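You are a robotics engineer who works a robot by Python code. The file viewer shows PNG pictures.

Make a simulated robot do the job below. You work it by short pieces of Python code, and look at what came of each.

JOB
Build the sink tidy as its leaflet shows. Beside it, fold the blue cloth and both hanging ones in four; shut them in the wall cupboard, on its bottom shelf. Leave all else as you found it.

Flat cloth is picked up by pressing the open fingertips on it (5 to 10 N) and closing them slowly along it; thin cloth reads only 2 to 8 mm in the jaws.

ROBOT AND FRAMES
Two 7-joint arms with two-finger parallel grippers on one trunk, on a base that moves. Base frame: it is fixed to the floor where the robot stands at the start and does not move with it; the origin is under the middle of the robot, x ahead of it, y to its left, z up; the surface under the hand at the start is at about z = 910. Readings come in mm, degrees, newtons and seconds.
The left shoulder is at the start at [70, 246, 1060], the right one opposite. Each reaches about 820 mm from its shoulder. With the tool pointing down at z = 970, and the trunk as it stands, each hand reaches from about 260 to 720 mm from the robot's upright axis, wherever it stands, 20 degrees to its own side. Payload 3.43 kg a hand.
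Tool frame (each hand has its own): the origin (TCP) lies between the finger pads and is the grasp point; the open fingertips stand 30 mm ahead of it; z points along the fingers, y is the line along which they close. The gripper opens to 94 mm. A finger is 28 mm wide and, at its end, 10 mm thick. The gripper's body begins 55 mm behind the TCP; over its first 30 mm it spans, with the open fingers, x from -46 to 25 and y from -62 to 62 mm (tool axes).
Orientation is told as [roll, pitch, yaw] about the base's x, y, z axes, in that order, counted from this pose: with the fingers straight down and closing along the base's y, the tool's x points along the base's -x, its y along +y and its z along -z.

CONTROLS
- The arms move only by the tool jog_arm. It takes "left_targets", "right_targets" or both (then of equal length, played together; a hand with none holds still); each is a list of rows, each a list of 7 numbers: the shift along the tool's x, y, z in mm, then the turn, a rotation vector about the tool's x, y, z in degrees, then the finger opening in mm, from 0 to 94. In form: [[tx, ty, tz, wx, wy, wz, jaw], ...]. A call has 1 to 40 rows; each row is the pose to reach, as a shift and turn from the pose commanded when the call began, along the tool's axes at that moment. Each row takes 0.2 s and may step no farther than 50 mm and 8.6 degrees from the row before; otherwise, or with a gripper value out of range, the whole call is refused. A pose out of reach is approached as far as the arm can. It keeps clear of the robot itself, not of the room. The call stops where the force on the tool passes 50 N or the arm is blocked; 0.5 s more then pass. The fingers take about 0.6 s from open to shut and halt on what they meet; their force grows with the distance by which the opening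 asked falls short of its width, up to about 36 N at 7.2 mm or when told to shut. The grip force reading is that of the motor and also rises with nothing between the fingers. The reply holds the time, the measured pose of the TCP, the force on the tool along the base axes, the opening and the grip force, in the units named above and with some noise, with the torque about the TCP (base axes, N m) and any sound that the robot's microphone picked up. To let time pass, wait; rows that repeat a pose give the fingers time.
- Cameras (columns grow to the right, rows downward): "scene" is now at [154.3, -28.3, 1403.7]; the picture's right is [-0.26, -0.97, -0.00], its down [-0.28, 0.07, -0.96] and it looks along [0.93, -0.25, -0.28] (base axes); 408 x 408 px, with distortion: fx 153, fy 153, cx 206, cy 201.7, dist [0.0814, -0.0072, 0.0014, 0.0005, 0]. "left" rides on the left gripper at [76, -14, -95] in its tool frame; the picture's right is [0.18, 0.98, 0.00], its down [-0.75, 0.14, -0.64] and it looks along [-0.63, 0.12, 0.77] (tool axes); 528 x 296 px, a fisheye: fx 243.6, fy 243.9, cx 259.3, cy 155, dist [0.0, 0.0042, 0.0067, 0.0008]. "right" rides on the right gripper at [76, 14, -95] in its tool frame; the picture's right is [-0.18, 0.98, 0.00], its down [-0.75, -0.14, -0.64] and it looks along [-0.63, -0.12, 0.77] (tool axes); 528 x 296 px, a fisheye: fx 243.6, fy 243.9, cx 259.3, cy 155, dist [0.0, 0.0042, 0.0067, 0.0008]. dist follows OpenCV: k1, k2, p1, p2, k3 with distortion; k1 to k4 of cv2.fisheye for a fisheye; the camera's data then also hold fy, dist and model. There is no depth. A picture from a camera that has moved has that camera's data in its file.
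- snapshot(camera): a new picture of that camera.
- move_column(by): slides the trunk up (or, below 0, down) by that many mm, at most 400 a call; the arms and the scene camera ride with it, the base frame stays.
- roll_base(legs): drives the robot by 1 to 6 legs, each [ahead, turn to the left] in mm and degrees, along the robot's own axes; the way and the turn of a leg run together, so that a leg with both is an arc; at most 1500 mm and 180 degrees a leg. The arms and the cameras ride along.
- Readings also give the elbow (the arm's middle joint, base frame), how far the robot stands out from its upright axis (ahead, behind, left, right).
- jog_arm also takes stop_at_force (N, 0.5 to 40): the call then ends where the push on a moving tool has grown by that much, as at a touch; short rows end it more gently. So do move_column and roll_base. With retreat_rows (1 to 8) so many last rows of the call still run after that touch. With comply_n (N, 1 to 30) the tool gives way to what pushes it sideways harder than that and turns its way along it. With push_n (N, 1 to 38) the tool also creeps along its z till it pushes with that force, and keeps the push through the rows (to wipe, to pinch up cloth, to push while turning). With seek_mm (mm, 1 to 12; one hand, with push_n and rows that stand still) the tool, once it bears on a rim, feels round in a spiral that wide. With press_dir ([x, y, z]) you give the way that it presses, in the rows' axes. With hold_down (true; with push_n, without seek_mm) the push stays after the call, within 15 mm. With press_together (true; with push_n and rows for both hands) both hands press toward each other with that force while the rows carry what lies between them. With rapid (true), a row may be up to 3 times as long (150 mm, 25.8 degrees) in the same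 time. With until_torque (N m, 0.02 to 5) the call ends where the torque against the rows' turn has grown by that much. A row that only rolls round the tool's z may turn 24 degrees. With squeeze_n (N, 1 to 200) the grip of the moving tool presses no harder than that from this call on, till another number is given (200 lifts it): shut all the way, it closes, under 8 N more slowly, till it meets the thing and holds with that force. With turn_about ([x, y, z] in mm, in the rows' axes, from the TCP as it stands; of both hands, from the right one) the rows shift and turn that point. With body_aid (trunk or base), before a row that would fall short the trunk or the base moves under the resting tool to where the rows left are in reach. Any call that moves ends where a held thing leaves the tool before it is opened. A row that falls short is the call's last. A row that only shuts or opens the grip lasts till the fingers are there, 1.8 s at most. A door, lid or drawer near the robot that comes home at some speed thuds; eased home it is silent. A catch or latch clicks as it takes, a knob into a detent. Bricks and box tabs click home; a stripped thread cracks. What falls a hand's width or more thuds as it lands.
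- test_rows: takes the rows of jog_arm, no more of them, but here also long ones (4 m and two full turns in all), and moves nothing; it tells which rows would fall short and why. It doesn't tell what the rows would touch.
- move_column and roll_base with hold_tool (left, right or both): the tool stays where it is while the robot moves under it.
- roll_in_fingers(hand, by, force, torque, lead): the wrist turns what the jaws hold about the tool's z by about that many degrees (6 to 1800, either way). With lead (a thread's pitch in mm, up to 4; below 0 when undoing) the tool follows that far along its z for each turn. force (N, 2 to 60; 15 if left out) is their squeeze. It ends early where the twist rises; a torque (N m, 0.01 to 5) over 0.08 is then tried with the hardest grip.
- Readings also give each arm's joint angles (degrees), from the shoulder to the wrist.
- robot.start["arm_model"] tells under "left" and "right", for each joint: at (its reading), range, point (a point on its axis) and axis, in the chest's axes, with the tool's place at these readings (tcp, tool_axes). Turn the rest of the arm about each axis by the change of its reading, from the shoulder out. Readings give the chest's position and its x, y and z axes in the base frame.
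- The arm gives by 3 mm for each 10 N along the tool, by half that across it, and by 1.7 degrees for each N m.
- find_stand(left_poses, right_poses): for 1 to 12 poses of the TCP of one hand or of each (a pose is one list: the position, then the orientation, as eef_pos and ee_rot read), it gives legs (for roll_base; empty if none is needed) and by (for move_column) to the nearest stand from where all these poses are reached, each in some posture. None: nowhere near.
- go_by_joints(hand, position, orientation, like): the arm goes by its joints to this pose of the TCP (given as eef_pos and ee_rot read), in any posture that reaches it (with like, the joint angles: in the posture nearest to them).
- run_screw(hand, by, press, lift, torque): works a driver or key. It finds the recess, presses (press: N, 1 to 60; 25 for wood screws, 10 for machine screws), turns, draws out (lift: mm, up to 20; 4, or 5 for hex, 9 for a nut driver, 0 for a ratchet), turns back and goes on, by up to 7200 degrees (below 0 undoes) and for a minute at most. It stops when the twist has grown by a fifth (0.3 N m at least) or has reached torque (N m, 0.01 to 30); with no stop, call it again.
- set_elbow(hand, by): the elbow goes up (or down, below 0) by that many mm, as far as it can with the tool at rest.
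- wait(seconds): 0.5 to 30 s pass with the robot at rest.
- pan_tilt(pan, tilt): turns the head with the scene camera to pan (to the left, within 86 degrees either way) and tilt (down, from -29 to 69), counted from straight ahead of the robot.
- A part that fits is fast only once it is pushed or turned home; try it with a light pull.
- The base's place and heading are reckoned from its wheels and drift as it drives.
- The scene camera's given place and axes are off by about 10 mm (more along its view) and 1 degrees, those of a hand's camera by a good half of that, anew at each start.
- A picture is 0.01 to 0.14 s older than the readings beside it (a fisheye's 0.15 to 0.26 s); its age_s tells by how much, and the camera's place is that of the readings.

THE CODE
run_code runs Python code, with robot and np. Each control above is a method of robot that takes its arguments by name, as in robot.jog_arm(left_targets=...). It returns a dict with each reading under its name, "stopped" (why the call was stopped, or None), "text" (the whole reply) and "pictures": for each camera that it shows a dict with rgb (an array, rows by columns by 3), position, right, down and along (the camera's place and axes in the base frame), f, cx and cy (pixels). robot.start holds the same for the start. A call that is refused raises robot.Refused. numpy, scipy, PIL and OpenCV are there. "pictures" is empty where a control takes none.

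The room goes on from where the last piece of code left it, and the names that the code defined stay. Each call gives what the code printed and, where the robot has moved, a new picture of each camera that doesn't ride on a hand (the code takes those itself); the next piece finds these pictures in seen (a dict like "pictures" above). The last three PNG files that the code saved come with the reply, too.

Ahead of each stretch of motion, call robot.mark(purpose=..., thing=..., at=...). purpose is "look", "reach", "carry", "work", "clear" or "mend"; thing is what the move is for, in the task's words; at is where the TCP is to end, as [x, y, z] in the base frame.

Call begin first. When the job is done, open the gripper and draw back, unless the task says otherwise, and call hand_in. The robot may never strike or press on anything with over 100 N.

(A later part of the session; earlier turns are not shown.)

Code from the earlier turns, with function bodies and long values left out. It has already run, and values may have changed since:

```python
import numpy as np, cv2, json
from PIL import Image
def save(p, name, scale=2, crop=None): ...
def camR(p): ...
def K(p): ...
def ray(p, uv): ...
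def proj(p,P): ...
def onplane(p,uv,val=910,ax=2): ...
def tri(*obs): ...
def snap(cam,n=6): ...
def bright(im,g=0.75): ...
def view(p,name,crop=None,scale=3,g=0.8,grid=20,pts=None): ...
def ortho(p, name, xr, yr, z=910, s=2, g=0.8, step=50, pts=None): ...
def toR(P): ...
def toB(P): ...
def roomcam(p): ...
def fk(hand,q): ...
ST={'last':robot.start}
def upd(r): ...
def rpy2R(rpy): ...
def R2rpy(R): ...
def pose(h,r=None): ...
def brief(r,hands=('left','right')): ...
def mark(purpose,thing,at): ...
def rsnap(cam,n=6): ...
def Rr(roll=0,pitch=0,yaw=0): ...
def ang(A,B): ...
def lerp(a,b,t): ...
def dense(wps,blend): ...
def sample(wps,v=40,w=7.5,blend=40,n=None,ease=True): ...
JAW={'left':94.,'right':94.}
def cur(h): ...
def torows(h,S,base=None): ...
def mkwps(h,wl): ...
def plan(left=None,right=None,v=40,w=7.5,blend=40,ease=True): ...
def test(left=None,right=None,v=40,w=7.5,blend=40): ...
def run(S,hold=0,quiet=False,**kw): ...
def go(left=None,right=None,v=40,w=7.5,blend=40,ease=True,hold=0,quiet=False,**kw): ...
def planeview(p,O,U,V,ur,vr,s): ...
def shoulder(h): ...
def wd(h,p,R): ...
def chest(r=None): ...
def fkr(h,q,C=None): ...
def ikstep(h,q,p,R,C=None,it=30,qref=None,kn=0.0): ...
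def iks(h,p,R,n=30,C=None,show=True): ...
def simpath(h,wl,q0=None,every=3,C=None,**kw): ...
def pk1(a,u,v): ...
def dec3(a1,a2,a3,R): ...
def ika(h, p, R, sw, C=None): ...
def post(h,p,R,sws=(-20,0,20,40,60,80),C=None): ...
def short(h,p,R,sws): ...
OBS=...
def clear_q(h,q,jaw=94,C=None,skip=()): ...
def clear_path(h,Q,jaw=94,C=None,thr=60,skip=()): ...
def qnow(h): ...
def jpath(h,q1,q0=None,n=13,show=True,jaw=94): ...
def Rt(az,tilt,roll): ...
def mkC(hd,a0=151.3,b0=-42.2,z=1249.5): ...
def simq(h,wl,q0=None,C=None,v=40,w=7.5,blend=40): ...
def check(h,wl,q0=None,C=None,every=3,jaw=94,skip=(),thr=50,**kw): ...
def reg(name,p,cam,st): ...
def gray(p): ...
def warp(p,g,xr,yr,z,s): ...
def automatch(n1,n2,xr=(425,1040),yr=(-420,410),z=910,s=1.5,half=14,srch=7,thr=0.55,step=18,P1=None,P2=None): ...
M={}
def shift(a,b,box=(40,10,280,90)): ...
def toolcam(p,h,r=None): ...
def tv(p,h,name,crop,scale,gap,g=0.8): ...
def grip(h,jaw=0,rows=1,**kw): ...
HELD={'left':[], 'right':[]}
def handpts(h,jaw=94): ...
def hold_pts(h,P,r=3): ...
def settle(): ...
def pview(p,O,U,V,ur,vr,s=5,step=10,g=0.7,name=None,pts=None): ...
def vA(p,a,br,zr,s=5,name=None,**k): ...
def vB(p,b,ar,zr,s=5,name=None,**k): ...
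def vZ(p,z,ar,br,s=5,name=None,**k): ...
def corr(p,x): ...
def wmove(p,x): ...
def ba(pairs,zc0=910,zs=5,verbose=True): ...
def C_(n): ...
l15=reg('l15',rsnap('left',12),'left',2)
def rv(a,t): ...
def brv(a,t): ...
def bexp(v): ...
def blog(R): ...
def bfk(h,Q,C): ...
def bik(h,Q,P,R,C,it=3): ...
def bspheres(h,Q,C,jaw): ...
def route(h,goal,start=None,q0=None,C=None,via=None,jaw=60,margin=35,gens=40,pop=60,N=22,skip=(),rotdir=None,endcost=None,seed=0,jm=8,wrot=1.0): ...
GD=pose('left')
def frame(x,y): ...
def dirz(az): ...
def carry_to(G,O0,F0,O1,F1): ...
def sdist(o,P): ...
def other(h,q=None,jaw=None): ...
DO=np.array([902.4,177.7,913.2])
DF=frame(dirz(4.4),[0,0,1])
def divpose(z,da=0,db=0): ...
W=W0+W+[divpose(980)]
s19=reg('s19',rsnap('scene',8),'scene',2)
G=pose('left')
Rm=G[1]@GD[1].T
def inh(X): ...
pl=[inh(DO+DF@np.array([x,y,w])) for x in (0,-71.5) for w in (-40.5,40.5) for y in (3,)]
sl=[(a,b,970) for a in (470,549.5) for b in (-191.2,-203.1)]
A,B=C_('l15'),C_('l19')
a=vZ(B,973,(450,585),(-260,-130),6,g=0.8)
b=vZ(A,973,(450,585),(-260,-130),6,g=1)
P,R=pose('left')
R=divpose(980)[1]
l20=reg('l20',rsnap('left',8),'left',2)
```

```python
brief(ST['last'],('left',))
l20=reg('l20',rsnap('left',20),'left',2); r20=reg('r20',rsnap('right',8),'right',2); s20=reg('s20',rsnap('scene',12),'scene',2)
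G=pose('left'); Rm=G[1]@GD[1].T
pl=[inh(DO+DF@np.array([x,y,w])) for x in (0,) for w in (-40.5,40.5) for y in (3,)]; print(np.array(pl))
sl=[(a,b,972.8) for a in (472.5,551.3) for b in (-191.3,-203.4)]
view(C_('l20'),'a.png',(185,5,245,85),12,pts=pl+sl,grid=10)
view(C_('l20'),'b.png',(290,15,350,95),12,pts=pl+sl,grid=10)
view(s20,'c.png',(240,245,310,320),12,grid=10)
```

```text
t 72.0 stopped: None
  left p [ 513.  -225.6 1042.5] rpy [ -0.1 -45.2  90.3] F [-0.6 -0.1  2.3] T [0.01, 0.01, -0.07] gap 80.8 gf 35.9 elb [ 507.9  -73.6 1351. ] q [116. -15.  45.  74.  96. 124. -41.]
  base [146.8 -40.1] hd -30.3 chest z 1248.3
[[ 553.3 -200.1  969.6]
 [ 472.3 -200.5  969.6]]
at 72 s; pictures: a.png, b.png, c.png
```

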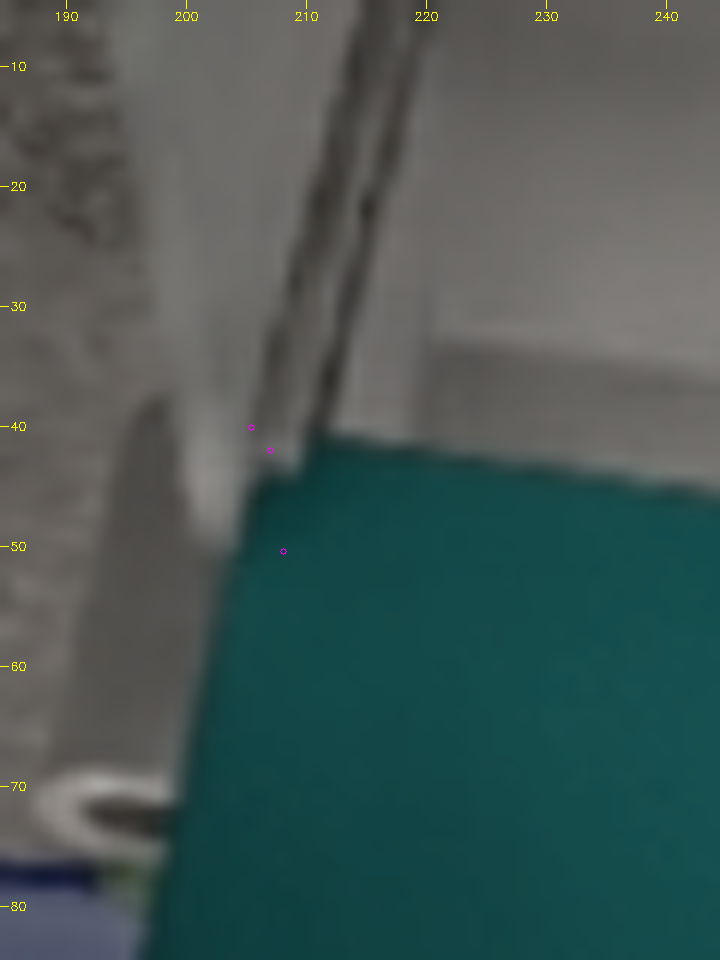

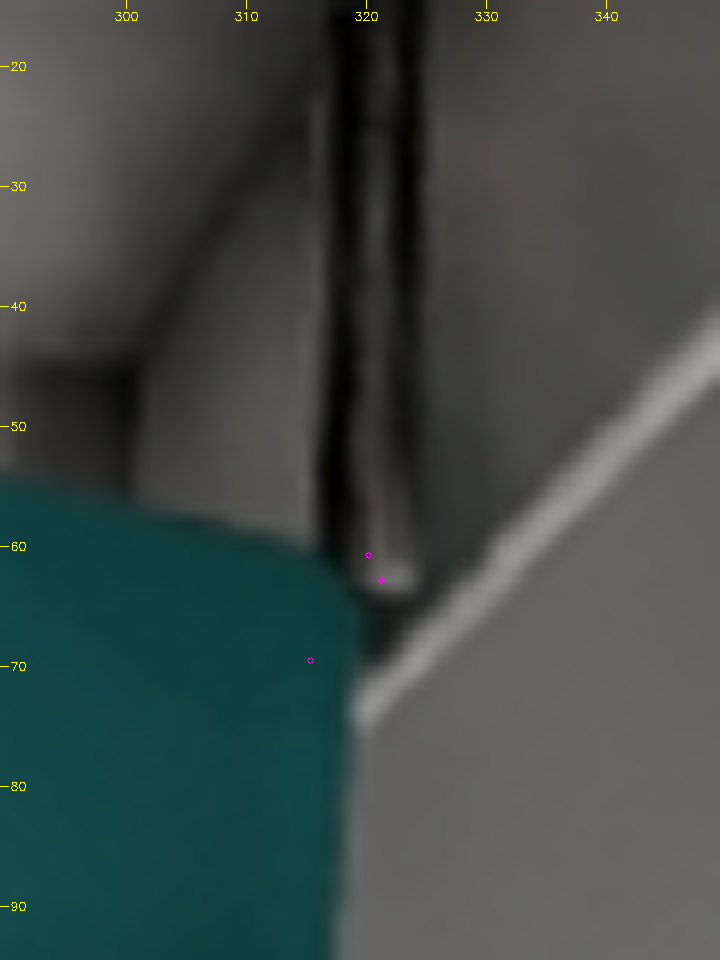

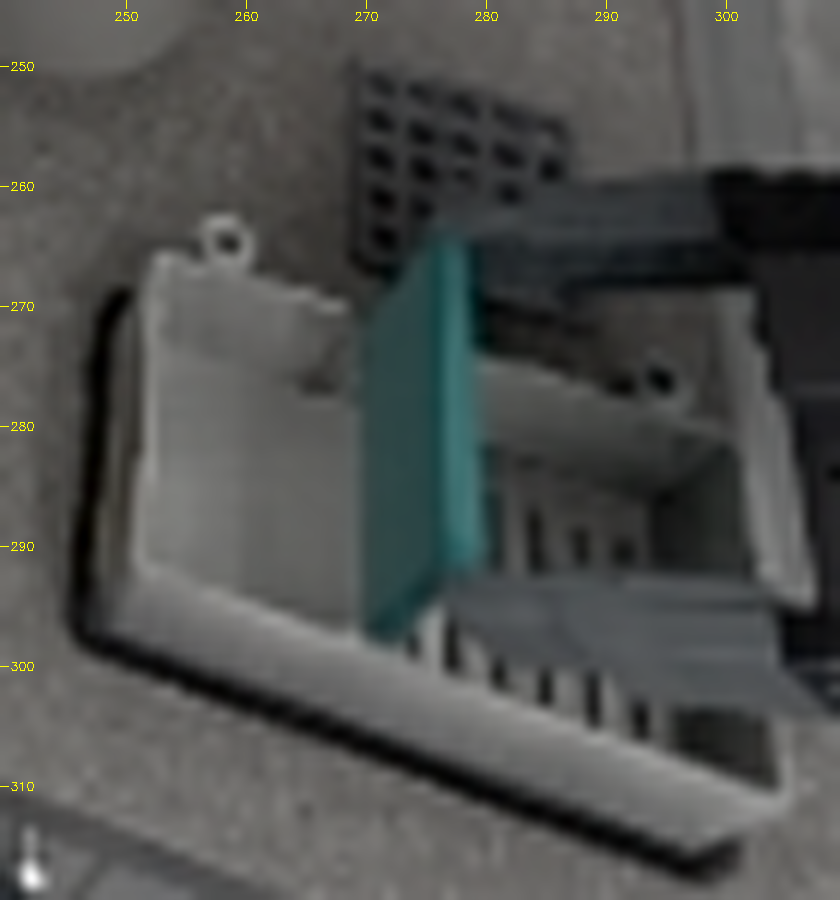

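```python
P,R=pose('left')
r=go(left=[(P+[-1.2,0,-1],R),(P+[-1.2,0,-31.5],R)],v=4,blend=1,ease=False,stop_at_force=7)
l21=reg('l21',rsnap('left',8),'left',2); view(l21,'a.png',None,2.6)
```

```text
t 73.0 stopped: stopped in row 3 (left hand): the force on the tool changed by as much as was asked; the commanded pose now lies on the row's line, as far along as the tool got
  left p [ 512.8 -225.7 1042.5] rpy [ -0.2 -45.2  90.3] F [0.6 0.4 2.2] T [0.02, 0.04, -0.02] gap 80.8 gf 36.3 elb [ 507.9  -73.6 1351. ] q [116. -15.  45.  74.  96. 125. -41.]
  >> left joints allow a turn about the tool's z of: [130.0, -170.0]
  >> stopped in row 3 (left hand): the force on the tool changed by as much as was asked; the commanded pose now lies on the row's line, as far along as the tool got
  base [146.8 -40.2] hd -30.3 chest z 1248.2
   left off by [ 1.  -0.1 31.5]
at 73 s; pictures: scene, a.png
```

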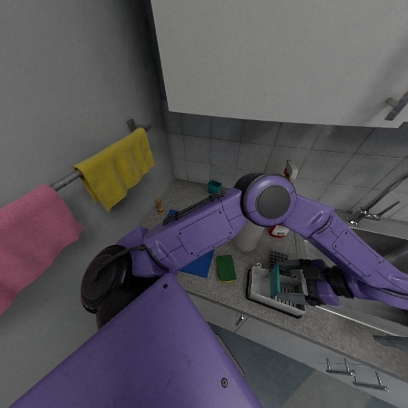

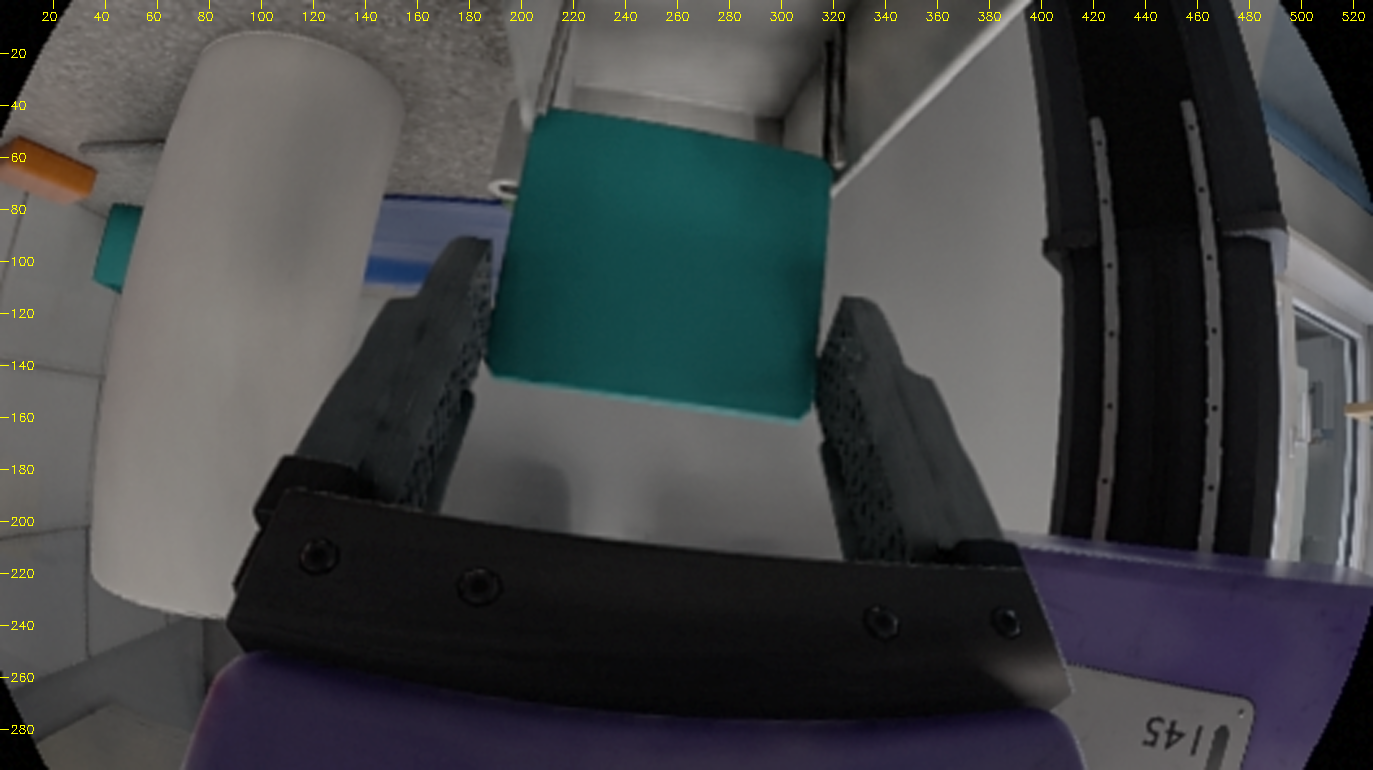

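```python
P,R=pose('left')
r=run({'left':[(P+[0,0,-1.5],R,0)]*5})
def contact(r,h,F0,T0):
    F=toR(r[h+'_ft_force'])-F0; T=toR(r[h+'_wrist_torque'])-T0; return F,T
F,T=contact(r,'left',np.array([-0.1,-0.2,0.3]),np.array([-0.03,-0.025,-0.01])); print(F,np.round(T,3).tolist())
rz=-0.073; print('ra',(rz*F[0]-T[1])/F[2]*1000,'rb',(T[0]+rz*F[1])/F[2]*1000)
print(r['text'])
view(r20,'a.png',None,2.6)
```

```text
t 74.2 stopped: None
  left p [ 512.  -225.7 1042.4] rpy [ -0.5 -45.3  90.5] F [ 2.5 -0.4  7.2] T [0.11, -0.03, -0.08] gap 80.8 gf 35.8 elb [ 507.9  -73.6 1351. ] q [116. -15.  45.  75.  96. 125. -40.]
  >> left joints allow a turn about the tool's z of: [130.0, -180.0]
  base [146.8 -40.2] hd -30.3 chest z 1248.3
[ 2.6 -0.2  6.9] [0.137, -0.007, -0.07]
ra -26.468732399714856 rb 21.764982873072114
clock: 74.2
left_eef_pos: [466.1, -309.6, 1042.4]
left_ee_rot: [-0.5, -45.3, 80.7]
left_ft_force: [2.4, -0.8, 7.2]
left_mean force: [2.46, -0.84, 6.74]
left_wrist_torque: [0.1, -0.05, -0.08]
left_finger_gap: 80.8
left_finger_force: 35.8
left_joint angles: [116.2, -15.1, 45.1, 74.6, 95.9, 124.6, -40.5]
left_elbow: [488.0, -159.0, 1351.0]
right_eef_pos: [424.6, -526.0, 1034.7]
right_ee_rot: [0.0, -25.0, 78.2]
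right_ft_force: [-0.9, 1.2, -0.5]
right_mean force: [-0.93, 1.37, -0.36]
right_wrist_torque: [-0.09, -0.09, -0.01]
right_finger_gap: 93.9
right_finger_force: 0.0
right_joint angles: [93.7, 47.7, 78.6, 90.3, 90.4, 91.1, 71.8]
right_elbow: [76.0, -586.0, 1256.0]
left joints allow a turn about the tool's z of: [130.0, -180.0]
trunk travel left (down, up): [-828.0, 12.0]
robot x, y, heading: [137.8, -64.6, -40.1]
stands out: [600.0, 270.0, 310.0, 510.0]
chest position: [142.1, -64.8, 1248.3]
chest axes: [[0.7644, -0.6447, -0.0001], [0.6447, 0.7644, 0.0], [0.0001, -0.0001, 1.0]]
head pan, tilt: [48.1, 44.9]
at 74 s; pictures: scene, a.png
```

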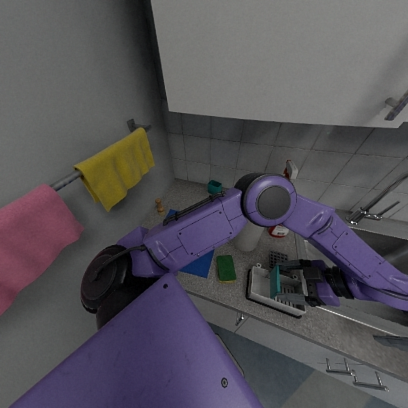

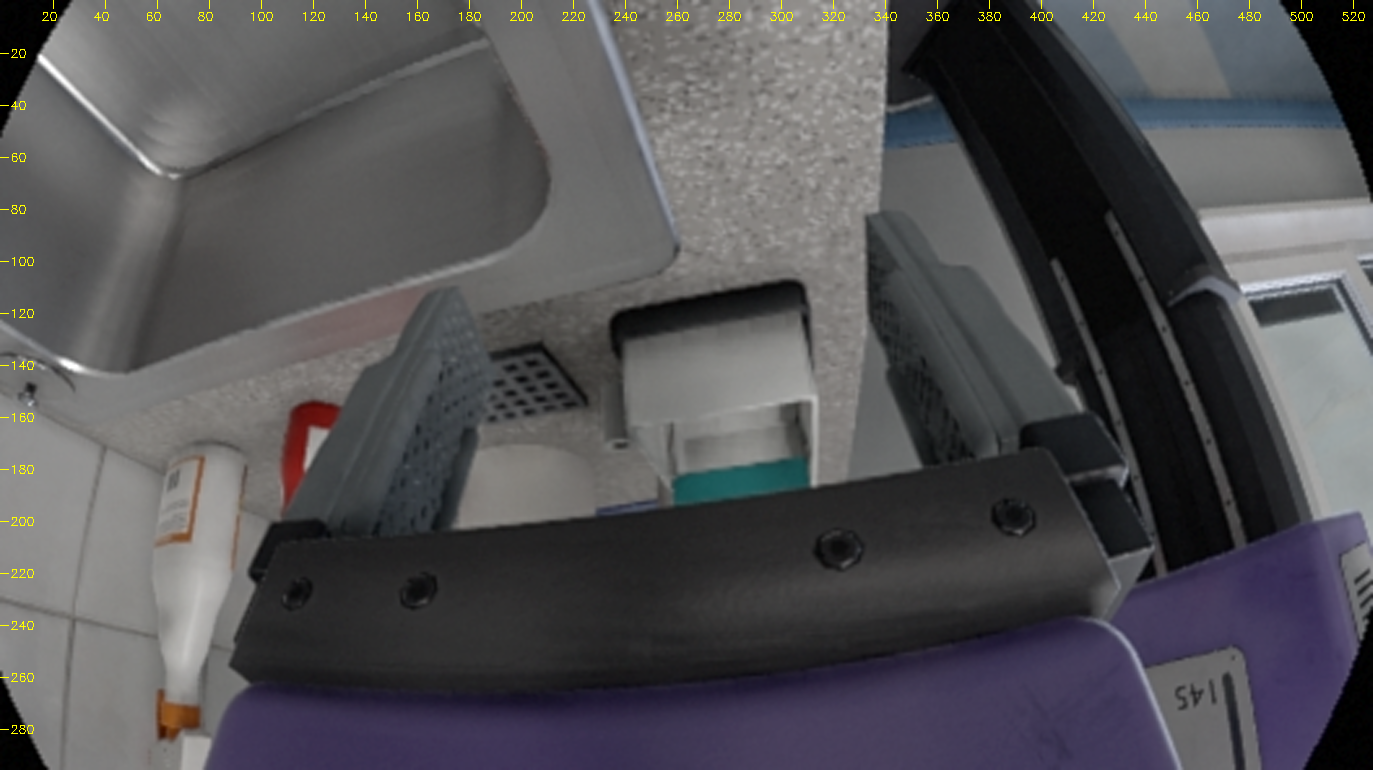

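```python
P,R=pose('left'); R2=rv(np.array([0,0,1.]),np.radians(-0.4))@R
mark('mend','divider',P+[0,1,-31])
go(left=[(P+[0.6,1.1,4],R2)],quiet=False)
P,R=pose('left')
r=go(left=[(P+[0,0,-33],R)],v=5,ease=False,stop_at_force=5)
l21=reg('l21',rsnap('left',8),'left',2); view(l21,'a.png',None,2.6)
```

```text
t 74.9 stopped: None
  left p [ 512.3 -224.2 1044.5] rpy [ -0.3 -45.1  89.9] F [-0.9  0.3  0.2] T [-0.07, -0.04, -0.06] gap 80.8 gf 36.2 elb [ 508.6  -71.5 1353. ] q [117. -15.  45.  75.  96. 124. -41.]
  >> left joints allow a turn about the tool's z of: [130.0, -180.0]
  base [146.8 -40.1] hd -30.3 chest z 1248.2
t 76.0 stopped: stopped in row 3 (left hand): the force on the tool changed by as much as was asked; the commanded pose now lies on the row's line, as far along as the tool got
  left p [ 512.3 -224.6 1042.9] rpy [ -0.4 -45.1  89.9] F [-0.5 -0.4  0.4] T [-0.02, -0.06, -0.08] gap 80.8 gf 36.2 elb [ 508.8  -72.5 1352. ] q [116. -15.  45.  75.  96. 124. -41.]
  >> left joints allow a turn about the tool's z of: [130.0, -180.0]
  >> stopped in row 3 (left hand): the force on the tool changed by as much as was asked; the commanded pose now lies on the row's line, as far along as the tool got
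  base [146.8 -40.1] hd -30.3 chest z 1248.3
   left off by [-0.  -0.4 31.4]
at 76 s; pictures: scene, a.png
```

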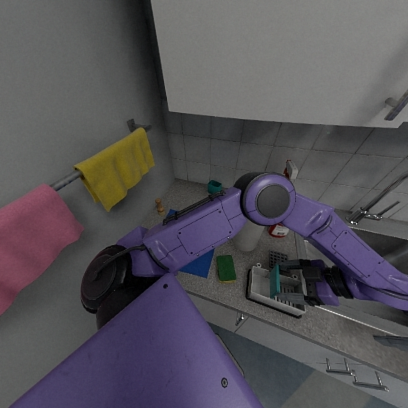

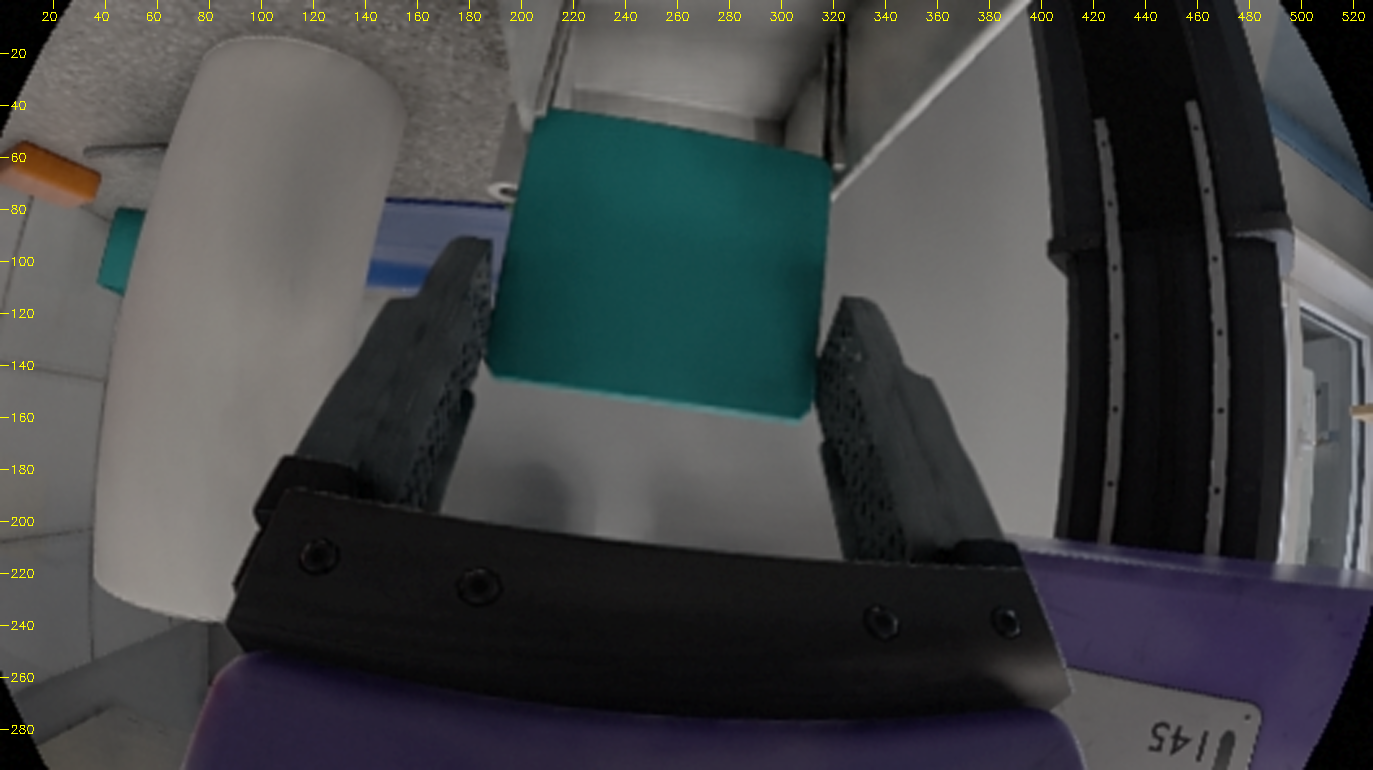

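```python
def down_in_tool(h): return [float(x) for x in cur(h)[1].T@np.array([0,0,-1.])]
P,R=pose('left')
mark('work','divider',P+[0,2,-31])
S=[(P+[0,d,0],R,0) for d in (0,0.3,0.6,0.9,1.2,1.5,1.8,2.1,2.4,2.4)]
r=run({'left':S},push_n=2.5,press_dir=down_in_tool('left'))
settle()
l22=reg('l22',rsnap('left',16),'left',2); view(l22,'a.png',(170,0,350,110),8,grid=10)
```

```text
t 78.2 stopped: None
  left p [ 512.3 -222.8 1039.8] rpy [ -0.4 -45.   89.8] F [-0.5 -0.9  0.4] T [-0.08, -0.06, -0.07] gap 80.8 gf 35.8 elb [ 510.6  -71.1 1351. ] q [116. -14.  46.  76.  96. 124. -40.]
  >> left joints allow a turn about the tool's z of: [130.0, -190.0]
  base [146.8 -40.1] hd -30.3 chest z 1248.3
   left off by [-0.  -0.6 -3.1]
at 79 s; pictures: scene, a.png
```

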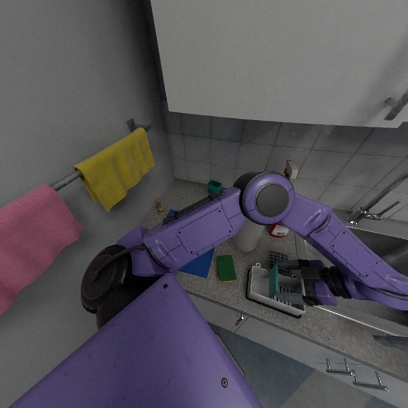

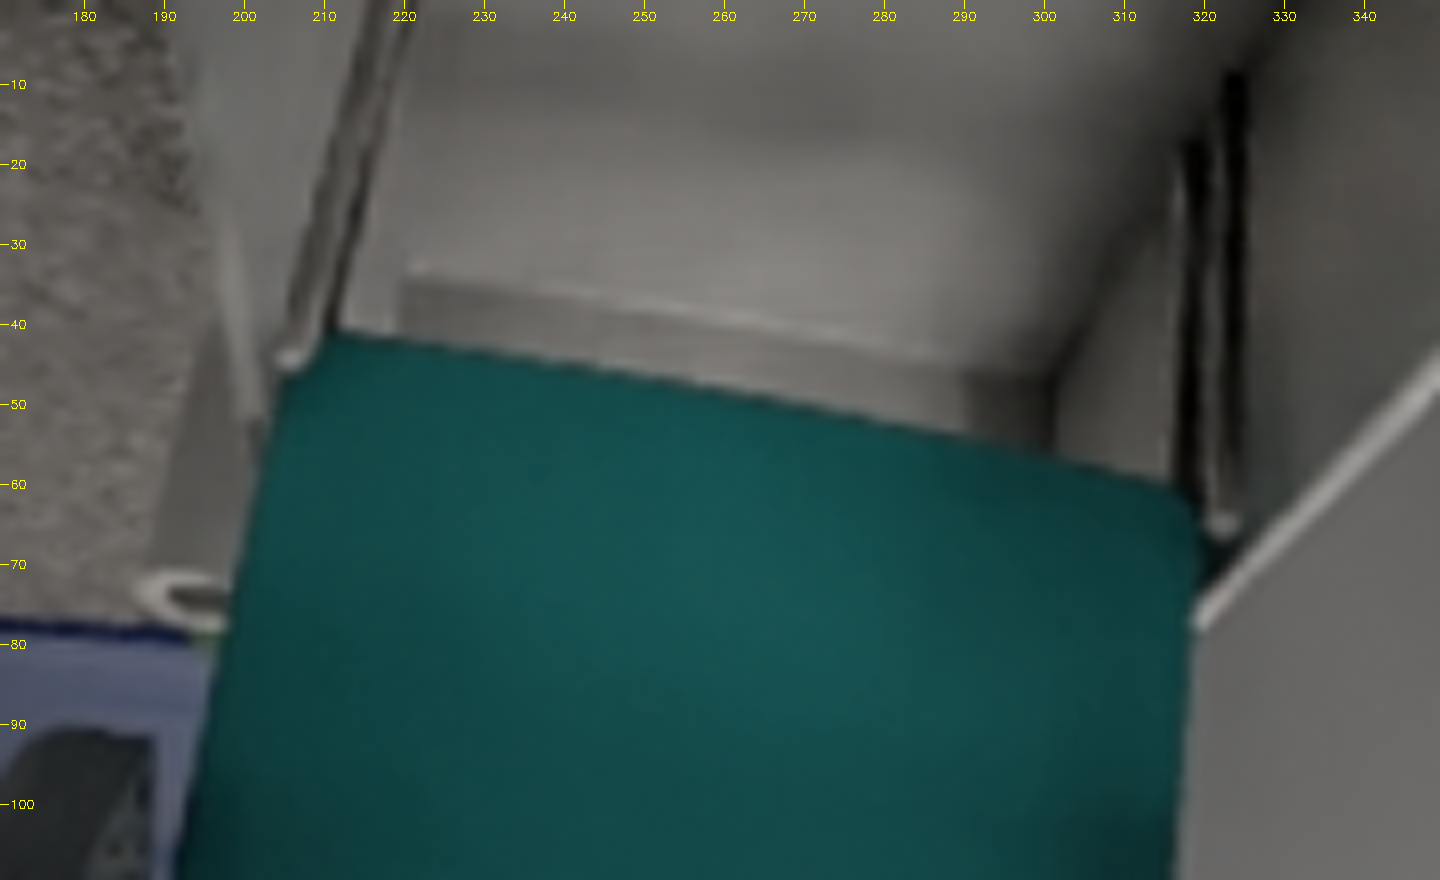

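```python
P,R=pose('left')
r=go(left=[(P+[0,0.2,-28],R)],v=5,ease=False,stop_at_force=5)
l23=reg('l23',rsnap('left',8),'left',2); view(l23,'a.png',None,2.6)
```

```text
t 80.6 stopped: None
  left p [ 512.2 -222.3 1012.5] rpy [ -0.4 -45.1  89.9] F [ 0.1 -0.4  0.6] T [-0.05, 0.02, 0.01] gap 80.8 gf 36.3 elb [ 513.6  -76.7 1332. ] q [112. -15.  44.  74.  95. 121. -38.]
  >> left joints allow a turn about the tool's z of: [130.0, -210.0]
  base [146.8 -40.1] hd -30.3 chest z 1248.3
at 81 s; pictures: scene, a.png
```

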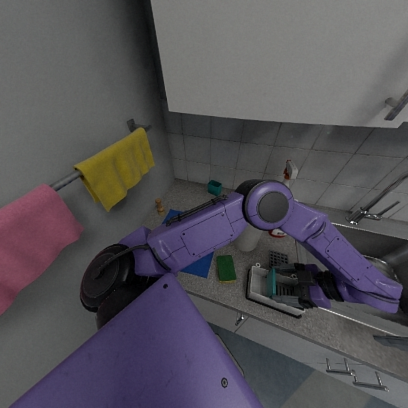

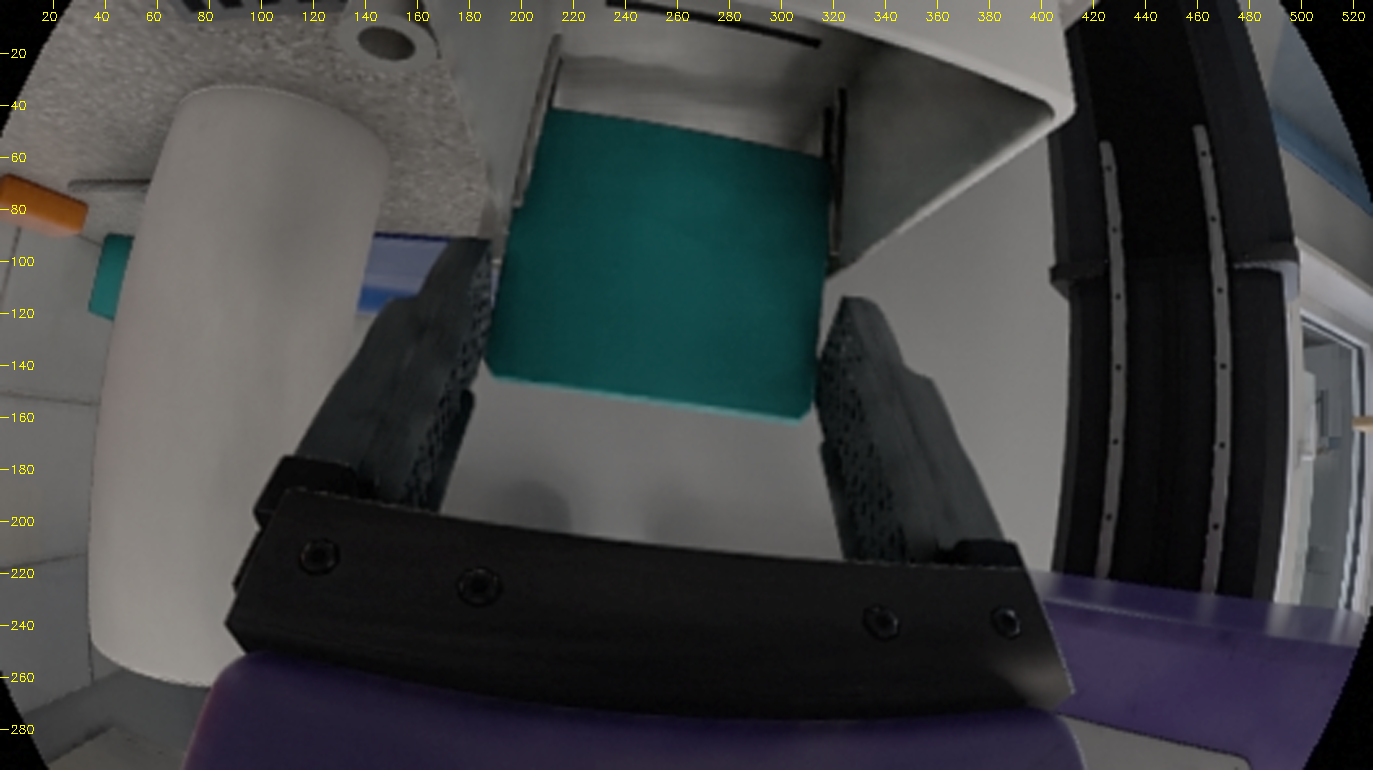

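```python
P,R=pose('left')
r=run({'left':[(P+[0,0,-5.5],R,0),(P+[0,0,-5.5],R,0),(P+[0,0,-5.5],R,94),(P+[0,0,-5.5],R,94)]})
HELD['left']=[]
settle()
l24=reg('l24',rsnap('left',10),'left',2); view(l24,'a.png',None,2.6)
vB(C_('l24'),-201,(455,570),(905,1010),8,'b.png')
```

```text
t 81.6 stopped: None
  left p [ 512.  -222.1 1006.3] rpy [ -0.4 -45.1  89.8] F [-0.5  0.5  1.2] T [-0.15, -0.07, -0.04] gap 93.8 gf 0.0 elb [ 514.7  -77.5 1328. ] q [111. -15.  44.  74.  95. 121. -37.]
  >> left joints allow a turn about the tool's z of: [130.0, -210.0]
  base [146.8 -40.1] hd -30.3 chest z 1248.3
at 82 s; pictures: scene, a.png, b.png
```

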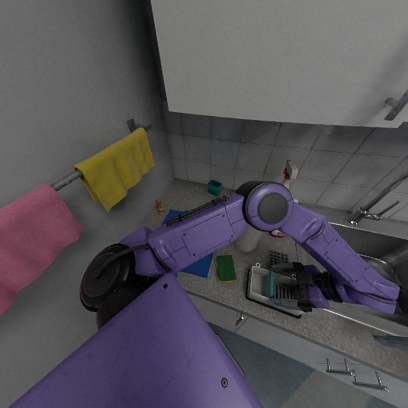

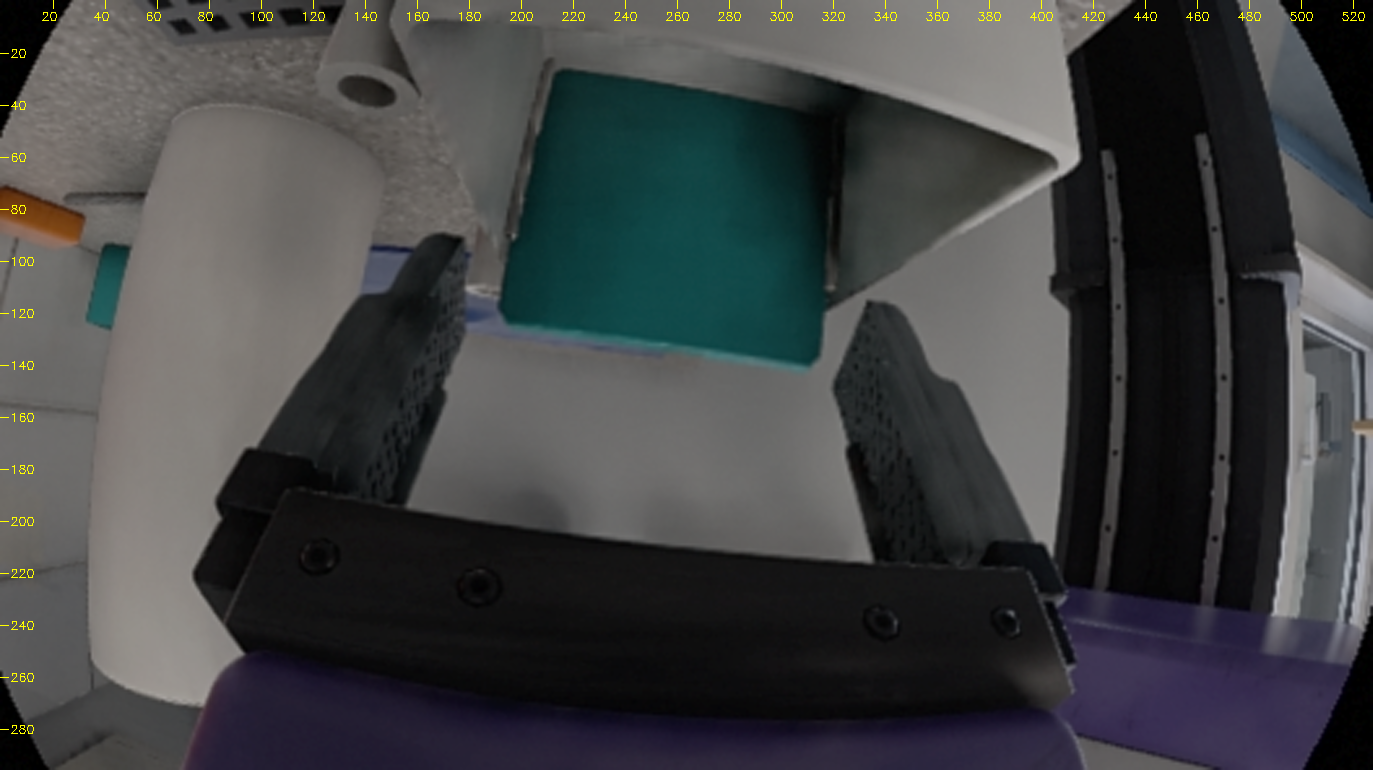

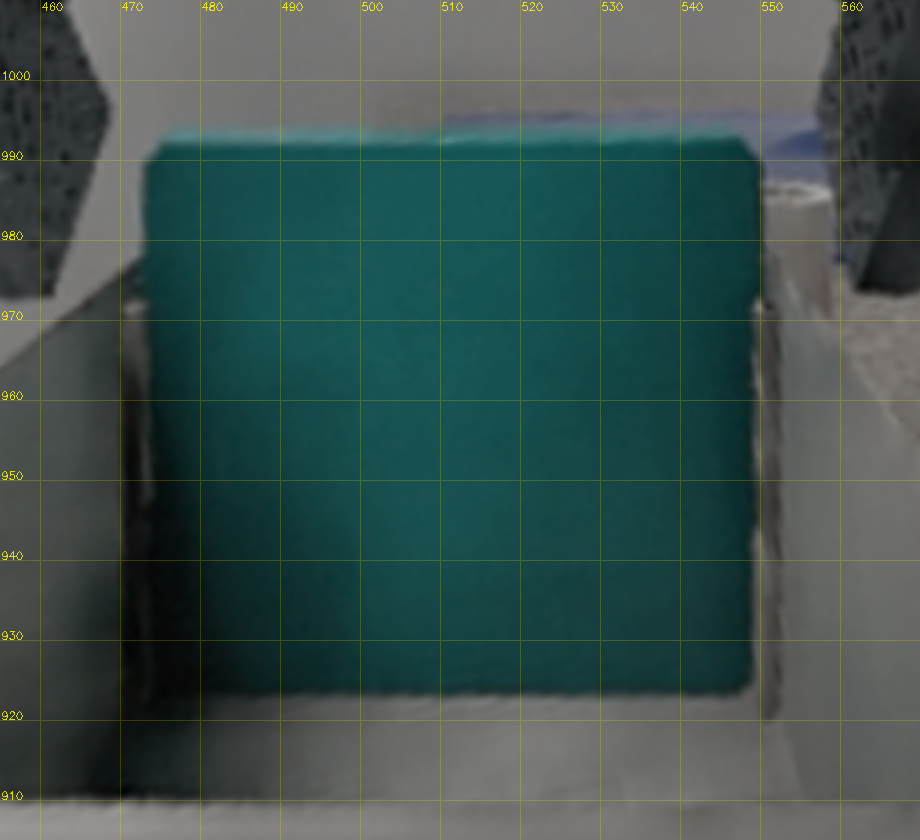

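```python
P,R=pose('left')
mark('work','divider',[512,-207,1022])
go(left=[([512,-221,1030],R,94),([512,-207,1030],R,30)],blend=8,v=20,quiet=True)
r=go(left=[([512,-207,1014],R,30)],v=4,ease=False,stop_at_force=14)
settle(); brief(ST['last'],('left',))
l25=reg('l25',rsnap('left',10),'left',2); vB(C_('l25'),-198,(455,570),(905,1010),8,'b.png')
```

```text
t 85.0 stopped: stopped in row 5 (left hand): the force on the tool changed by as much as was asked; the commanded pose now lies on the row's line, as far along as the tool got
  left p [ 511.8 -207.1 1023.5] rpy [ -0.3 -45.2  89.8] F [-0.8  0.4  4.2] T [-0.11, 0.03, -0.01] gap 30.0 gf 0.0 elb [ 521.5  -64.2 1346. ] q [115. -12.  46.  80.  95. 120. -36.]
  >> left joints allow a turn about the tool's z of: [130.0, -210.0]
  >> stopped in row 5 (left hand): the force on the tool changed by as much as was asked; the commanded pose now lies on the row's line, as far along as the tool got
  base [146.8 -40.1] hd -30.3 chest z 1248.1
   left off by [-0.2 -0.1  9.5]
t 85.6 stopped: None
  left p [ 511.9 -207.1 1023.6] rpy [ -0.3 -45.1  89.8] F [-0.7  0.2  4.1] T [-0.07, 0.02, -0.02] gap 30.0 gf 0.0 elb [ 522.3  -63.  1346. ] q [115. -12.  46.  80.  95. 120. -36.]
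  base [146.8 -40.1] hd -30.3 chest z 1248.3
at 86 s; pictures: scene, b.png
```

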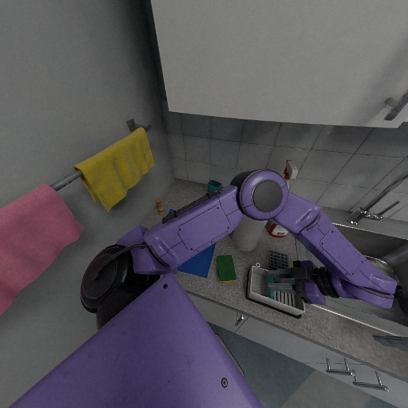

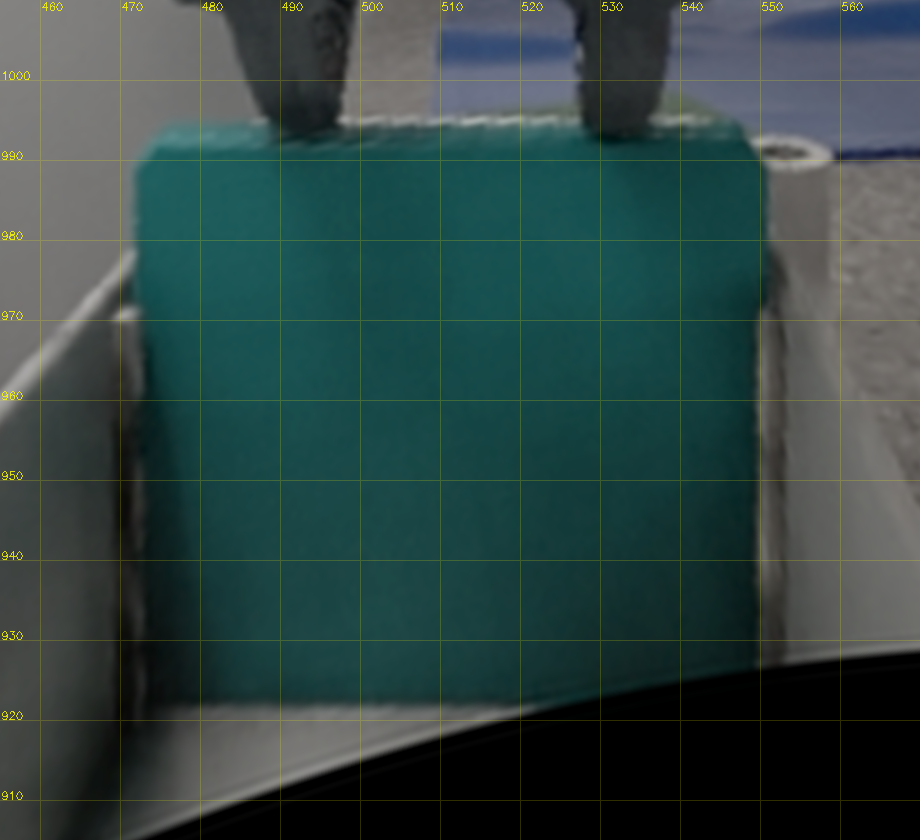

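```python
vZ(C_('l16'),910,(790,1045),(-90,190),4.5,'a.png',g=0.7)
ims=[vZ(C_(n),980,(920,1040),(70,190),5,g=0.6) for n in ('l16','l5','l6')]
Image.fromarray(np.hstack(ims)).save('b.png')
s25=reg('s25',rsnap('scene',8),'scene',2)
vA(C_('l16'),950,(70,190),(900,1000),6,'c.png')
```

```text
at 86 s; pictures: a.png, b.png, c.png
```

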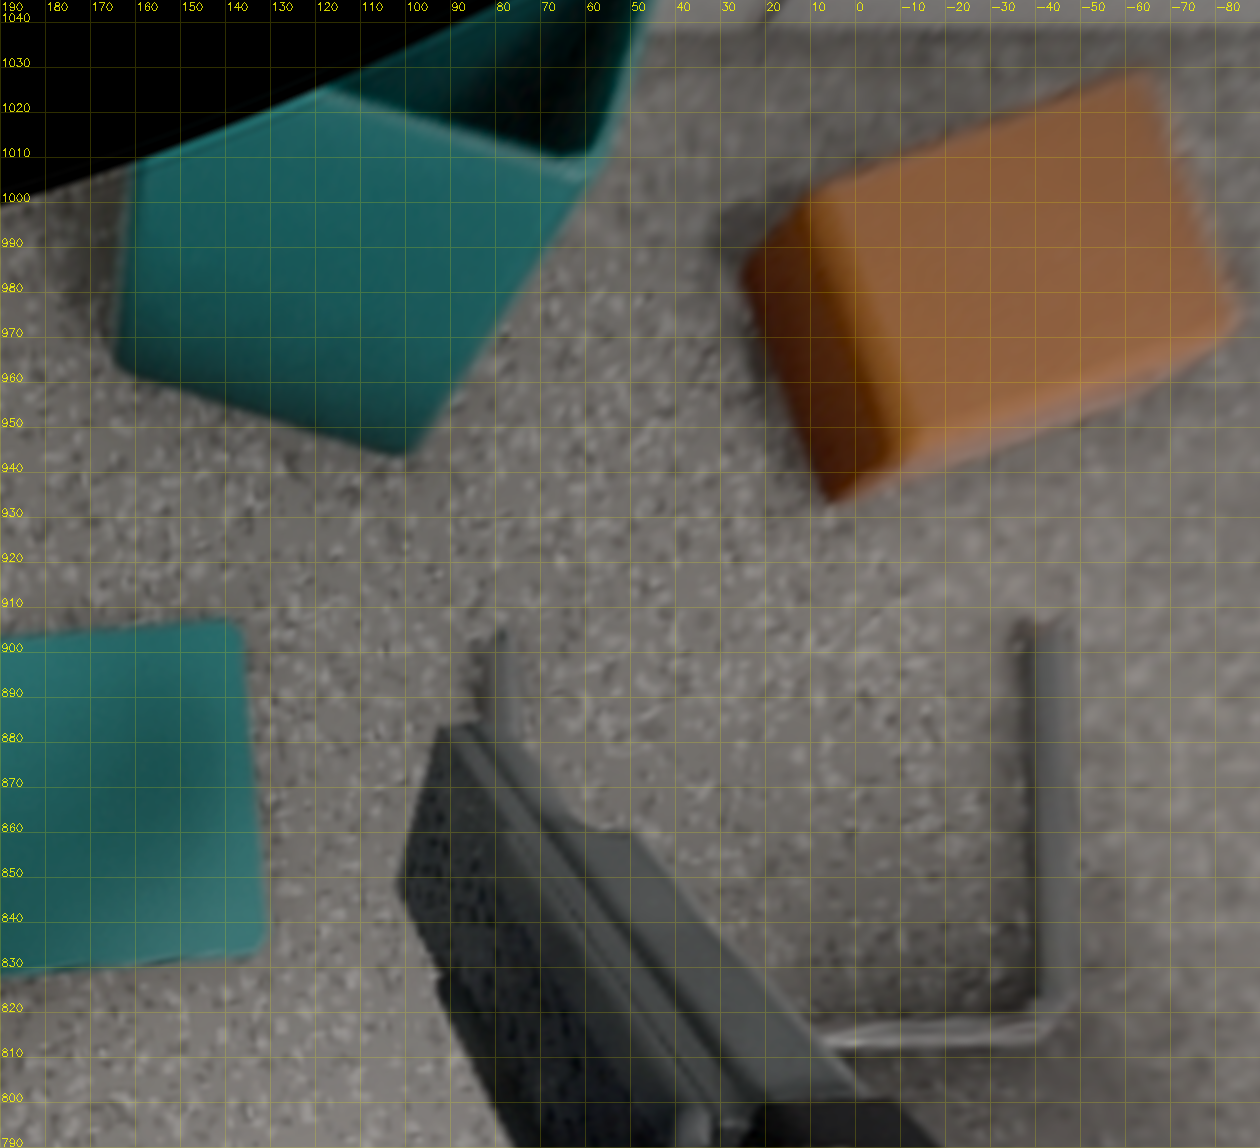

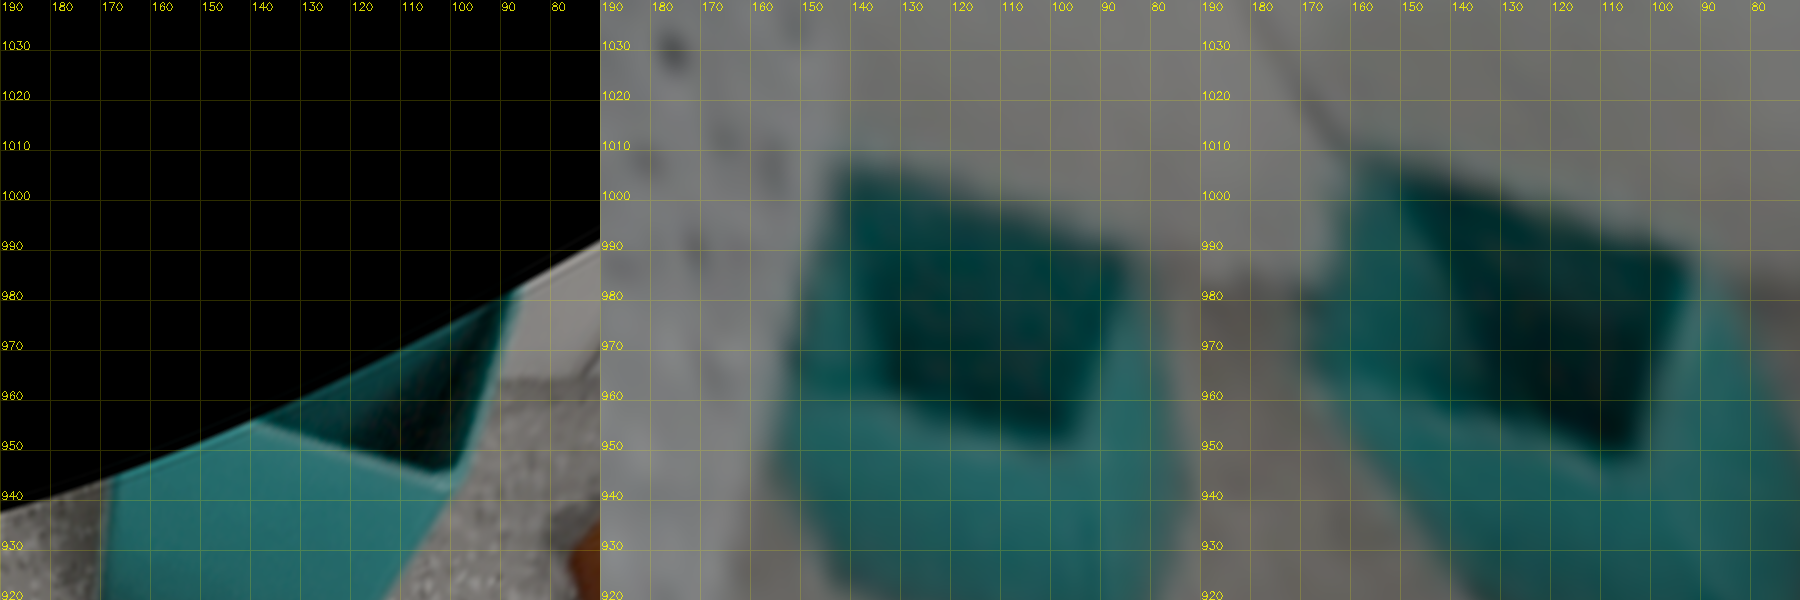

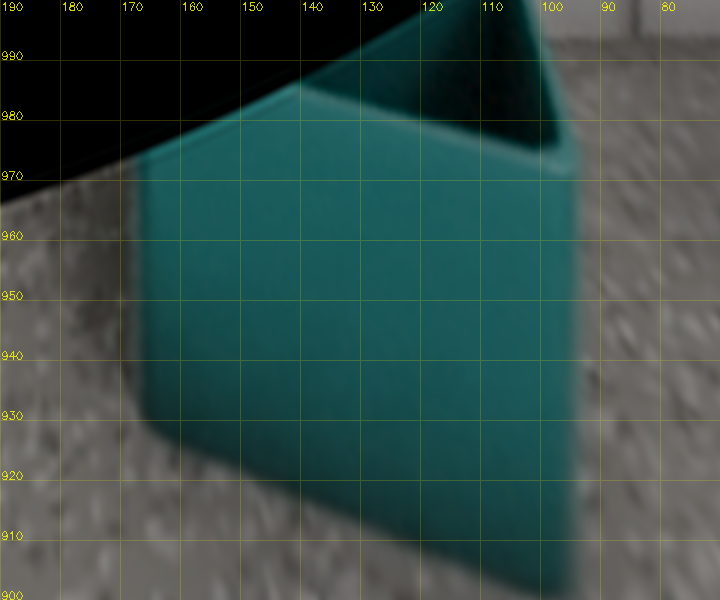

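```python
OBS['tidy']=('box',[461,-297,900],[571,-129,993])
Rg=Rt(-17,28,180); CUP=np.array([973.5,125.4,979]); Tg=CUP+[0,0,-14]+dirz(-17)*2-30*Rg[:,2]; print(Tg)
pre=Tg-np.array([8,-2,-52])
W0=[(pose('left')[0]+[0,-3,14],None,None)]
q=check('left',W0,skip=('tidy',),jaw=30)
JAW['left']=30
W=W0+route('left',(pre,Rg,92),q0=q,via=[560,20,1080],jaw=80,gens=50,jm=12)
q=check('left',W,every=2,jaw=92,blend=15)
check('left',[(Tg,Rg)],q0=q,skip=('cup',))
r=test(left=W,blend=15)
```

```text
[961.9 128.9 991.5]
  0 [ 512. -210. 1038.] [116, -12, 46, 79, 95, 122, -37] elb [ 518.  -63. 1354.] 
  clear: {}
route cost 14.7
  1 [ 518. -204. 1050.] [119, -9, 47, 83, 95, 120, -27] elb [ 522.  -50. 1369.] 
  3 [ 526. -195. 1068.] [124, -6, 49, 89, 94, 116, -11] elb [ 524.  -33. 1391.] 
  5 [ 533. -182. 1083.] [128, -3, 49, 95, 92, 114, 5] elb [ 522.  -16. 1410.] 
  7 [ 539. -166. 1092.] [132, -1, 49, 101, 90, 111, 21] elb [ 518.   -2. 1427.] 
  9 [ 543. -143. 1094.] [135, 0, 49, 108, 87, 109, 38] elb [ 514.   10. 1440.] 
  11 [ 547. -111. 1088.] [137, 1, 47, 116, 83, 108, 56] elb [ 510.   17. 1447.] 
  13 [ 554.  -68. 1072.] [137, 1, 43, 124, 77, 106, 75] elb [ 511.   17. 1447.] 
  15 [ 577.   -9. 1047.] [135, 0, 34, 132, 67, 104, 96] elb [ 518.   12. 1437.] 
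  17 [ 626.   48. 1029.] [132, 0, 20, 135, 54, 100, 110] elb [ 530.   10. 1423.] 
  19 [ 691.   90. 1027.] [132, 1, 5, 134, 39, 93, 118] elb [ 541.   22. 1418.] 
  21 [ 762.  116. 1036.] [133, 6, -6, 129, 26, 83, 121] elb [ 551.   50. 1423.] 
  23 [ 836.  132. 1050.] [137, 15, -14, 121, 14, 67, 123] elb [ 557.  101. 1433.] 
  25 [ 904.  138. 1061.] [142, 26, -17, 108, 13, 39, 122] elb [ 558.  162. 1435.] 
  27 [ 937.  137. 1059.] [141, 27, -18, 95, 28, 10, 122] elb [ 563.  167. 1427.] 
  29 [ 950.  133. 1050.] [133, 21, -25, 82, 42, -20, 134] elb [ 578.  129. 1409.] 
  31 [ 954.  131. 1043.] [128, 20, -26, 74, 44, -34, 144] elb [ 588.  121. 1392.] 
  clear: {'cupboard': (34, 'fore', 29), 'backwall': (36, 'cam', 31), 'roll': (36, 'cam', 17), 'gsponge': (38, 'grip', 18), 'tidy': (14, 'finger', 0), 'cup': (28, 'finger', 31)}
  1 [962. 129. 991.] [120, 23, -22, 69, 45, -30, 141] elb [ 606.  124. 1355.] 
  clear: {'cupboard': (47, 'fore', 0), 'backwall': (28, 'cam', 1)}
32 rows: every row is in reach
at 86 s; pictures: scene
```

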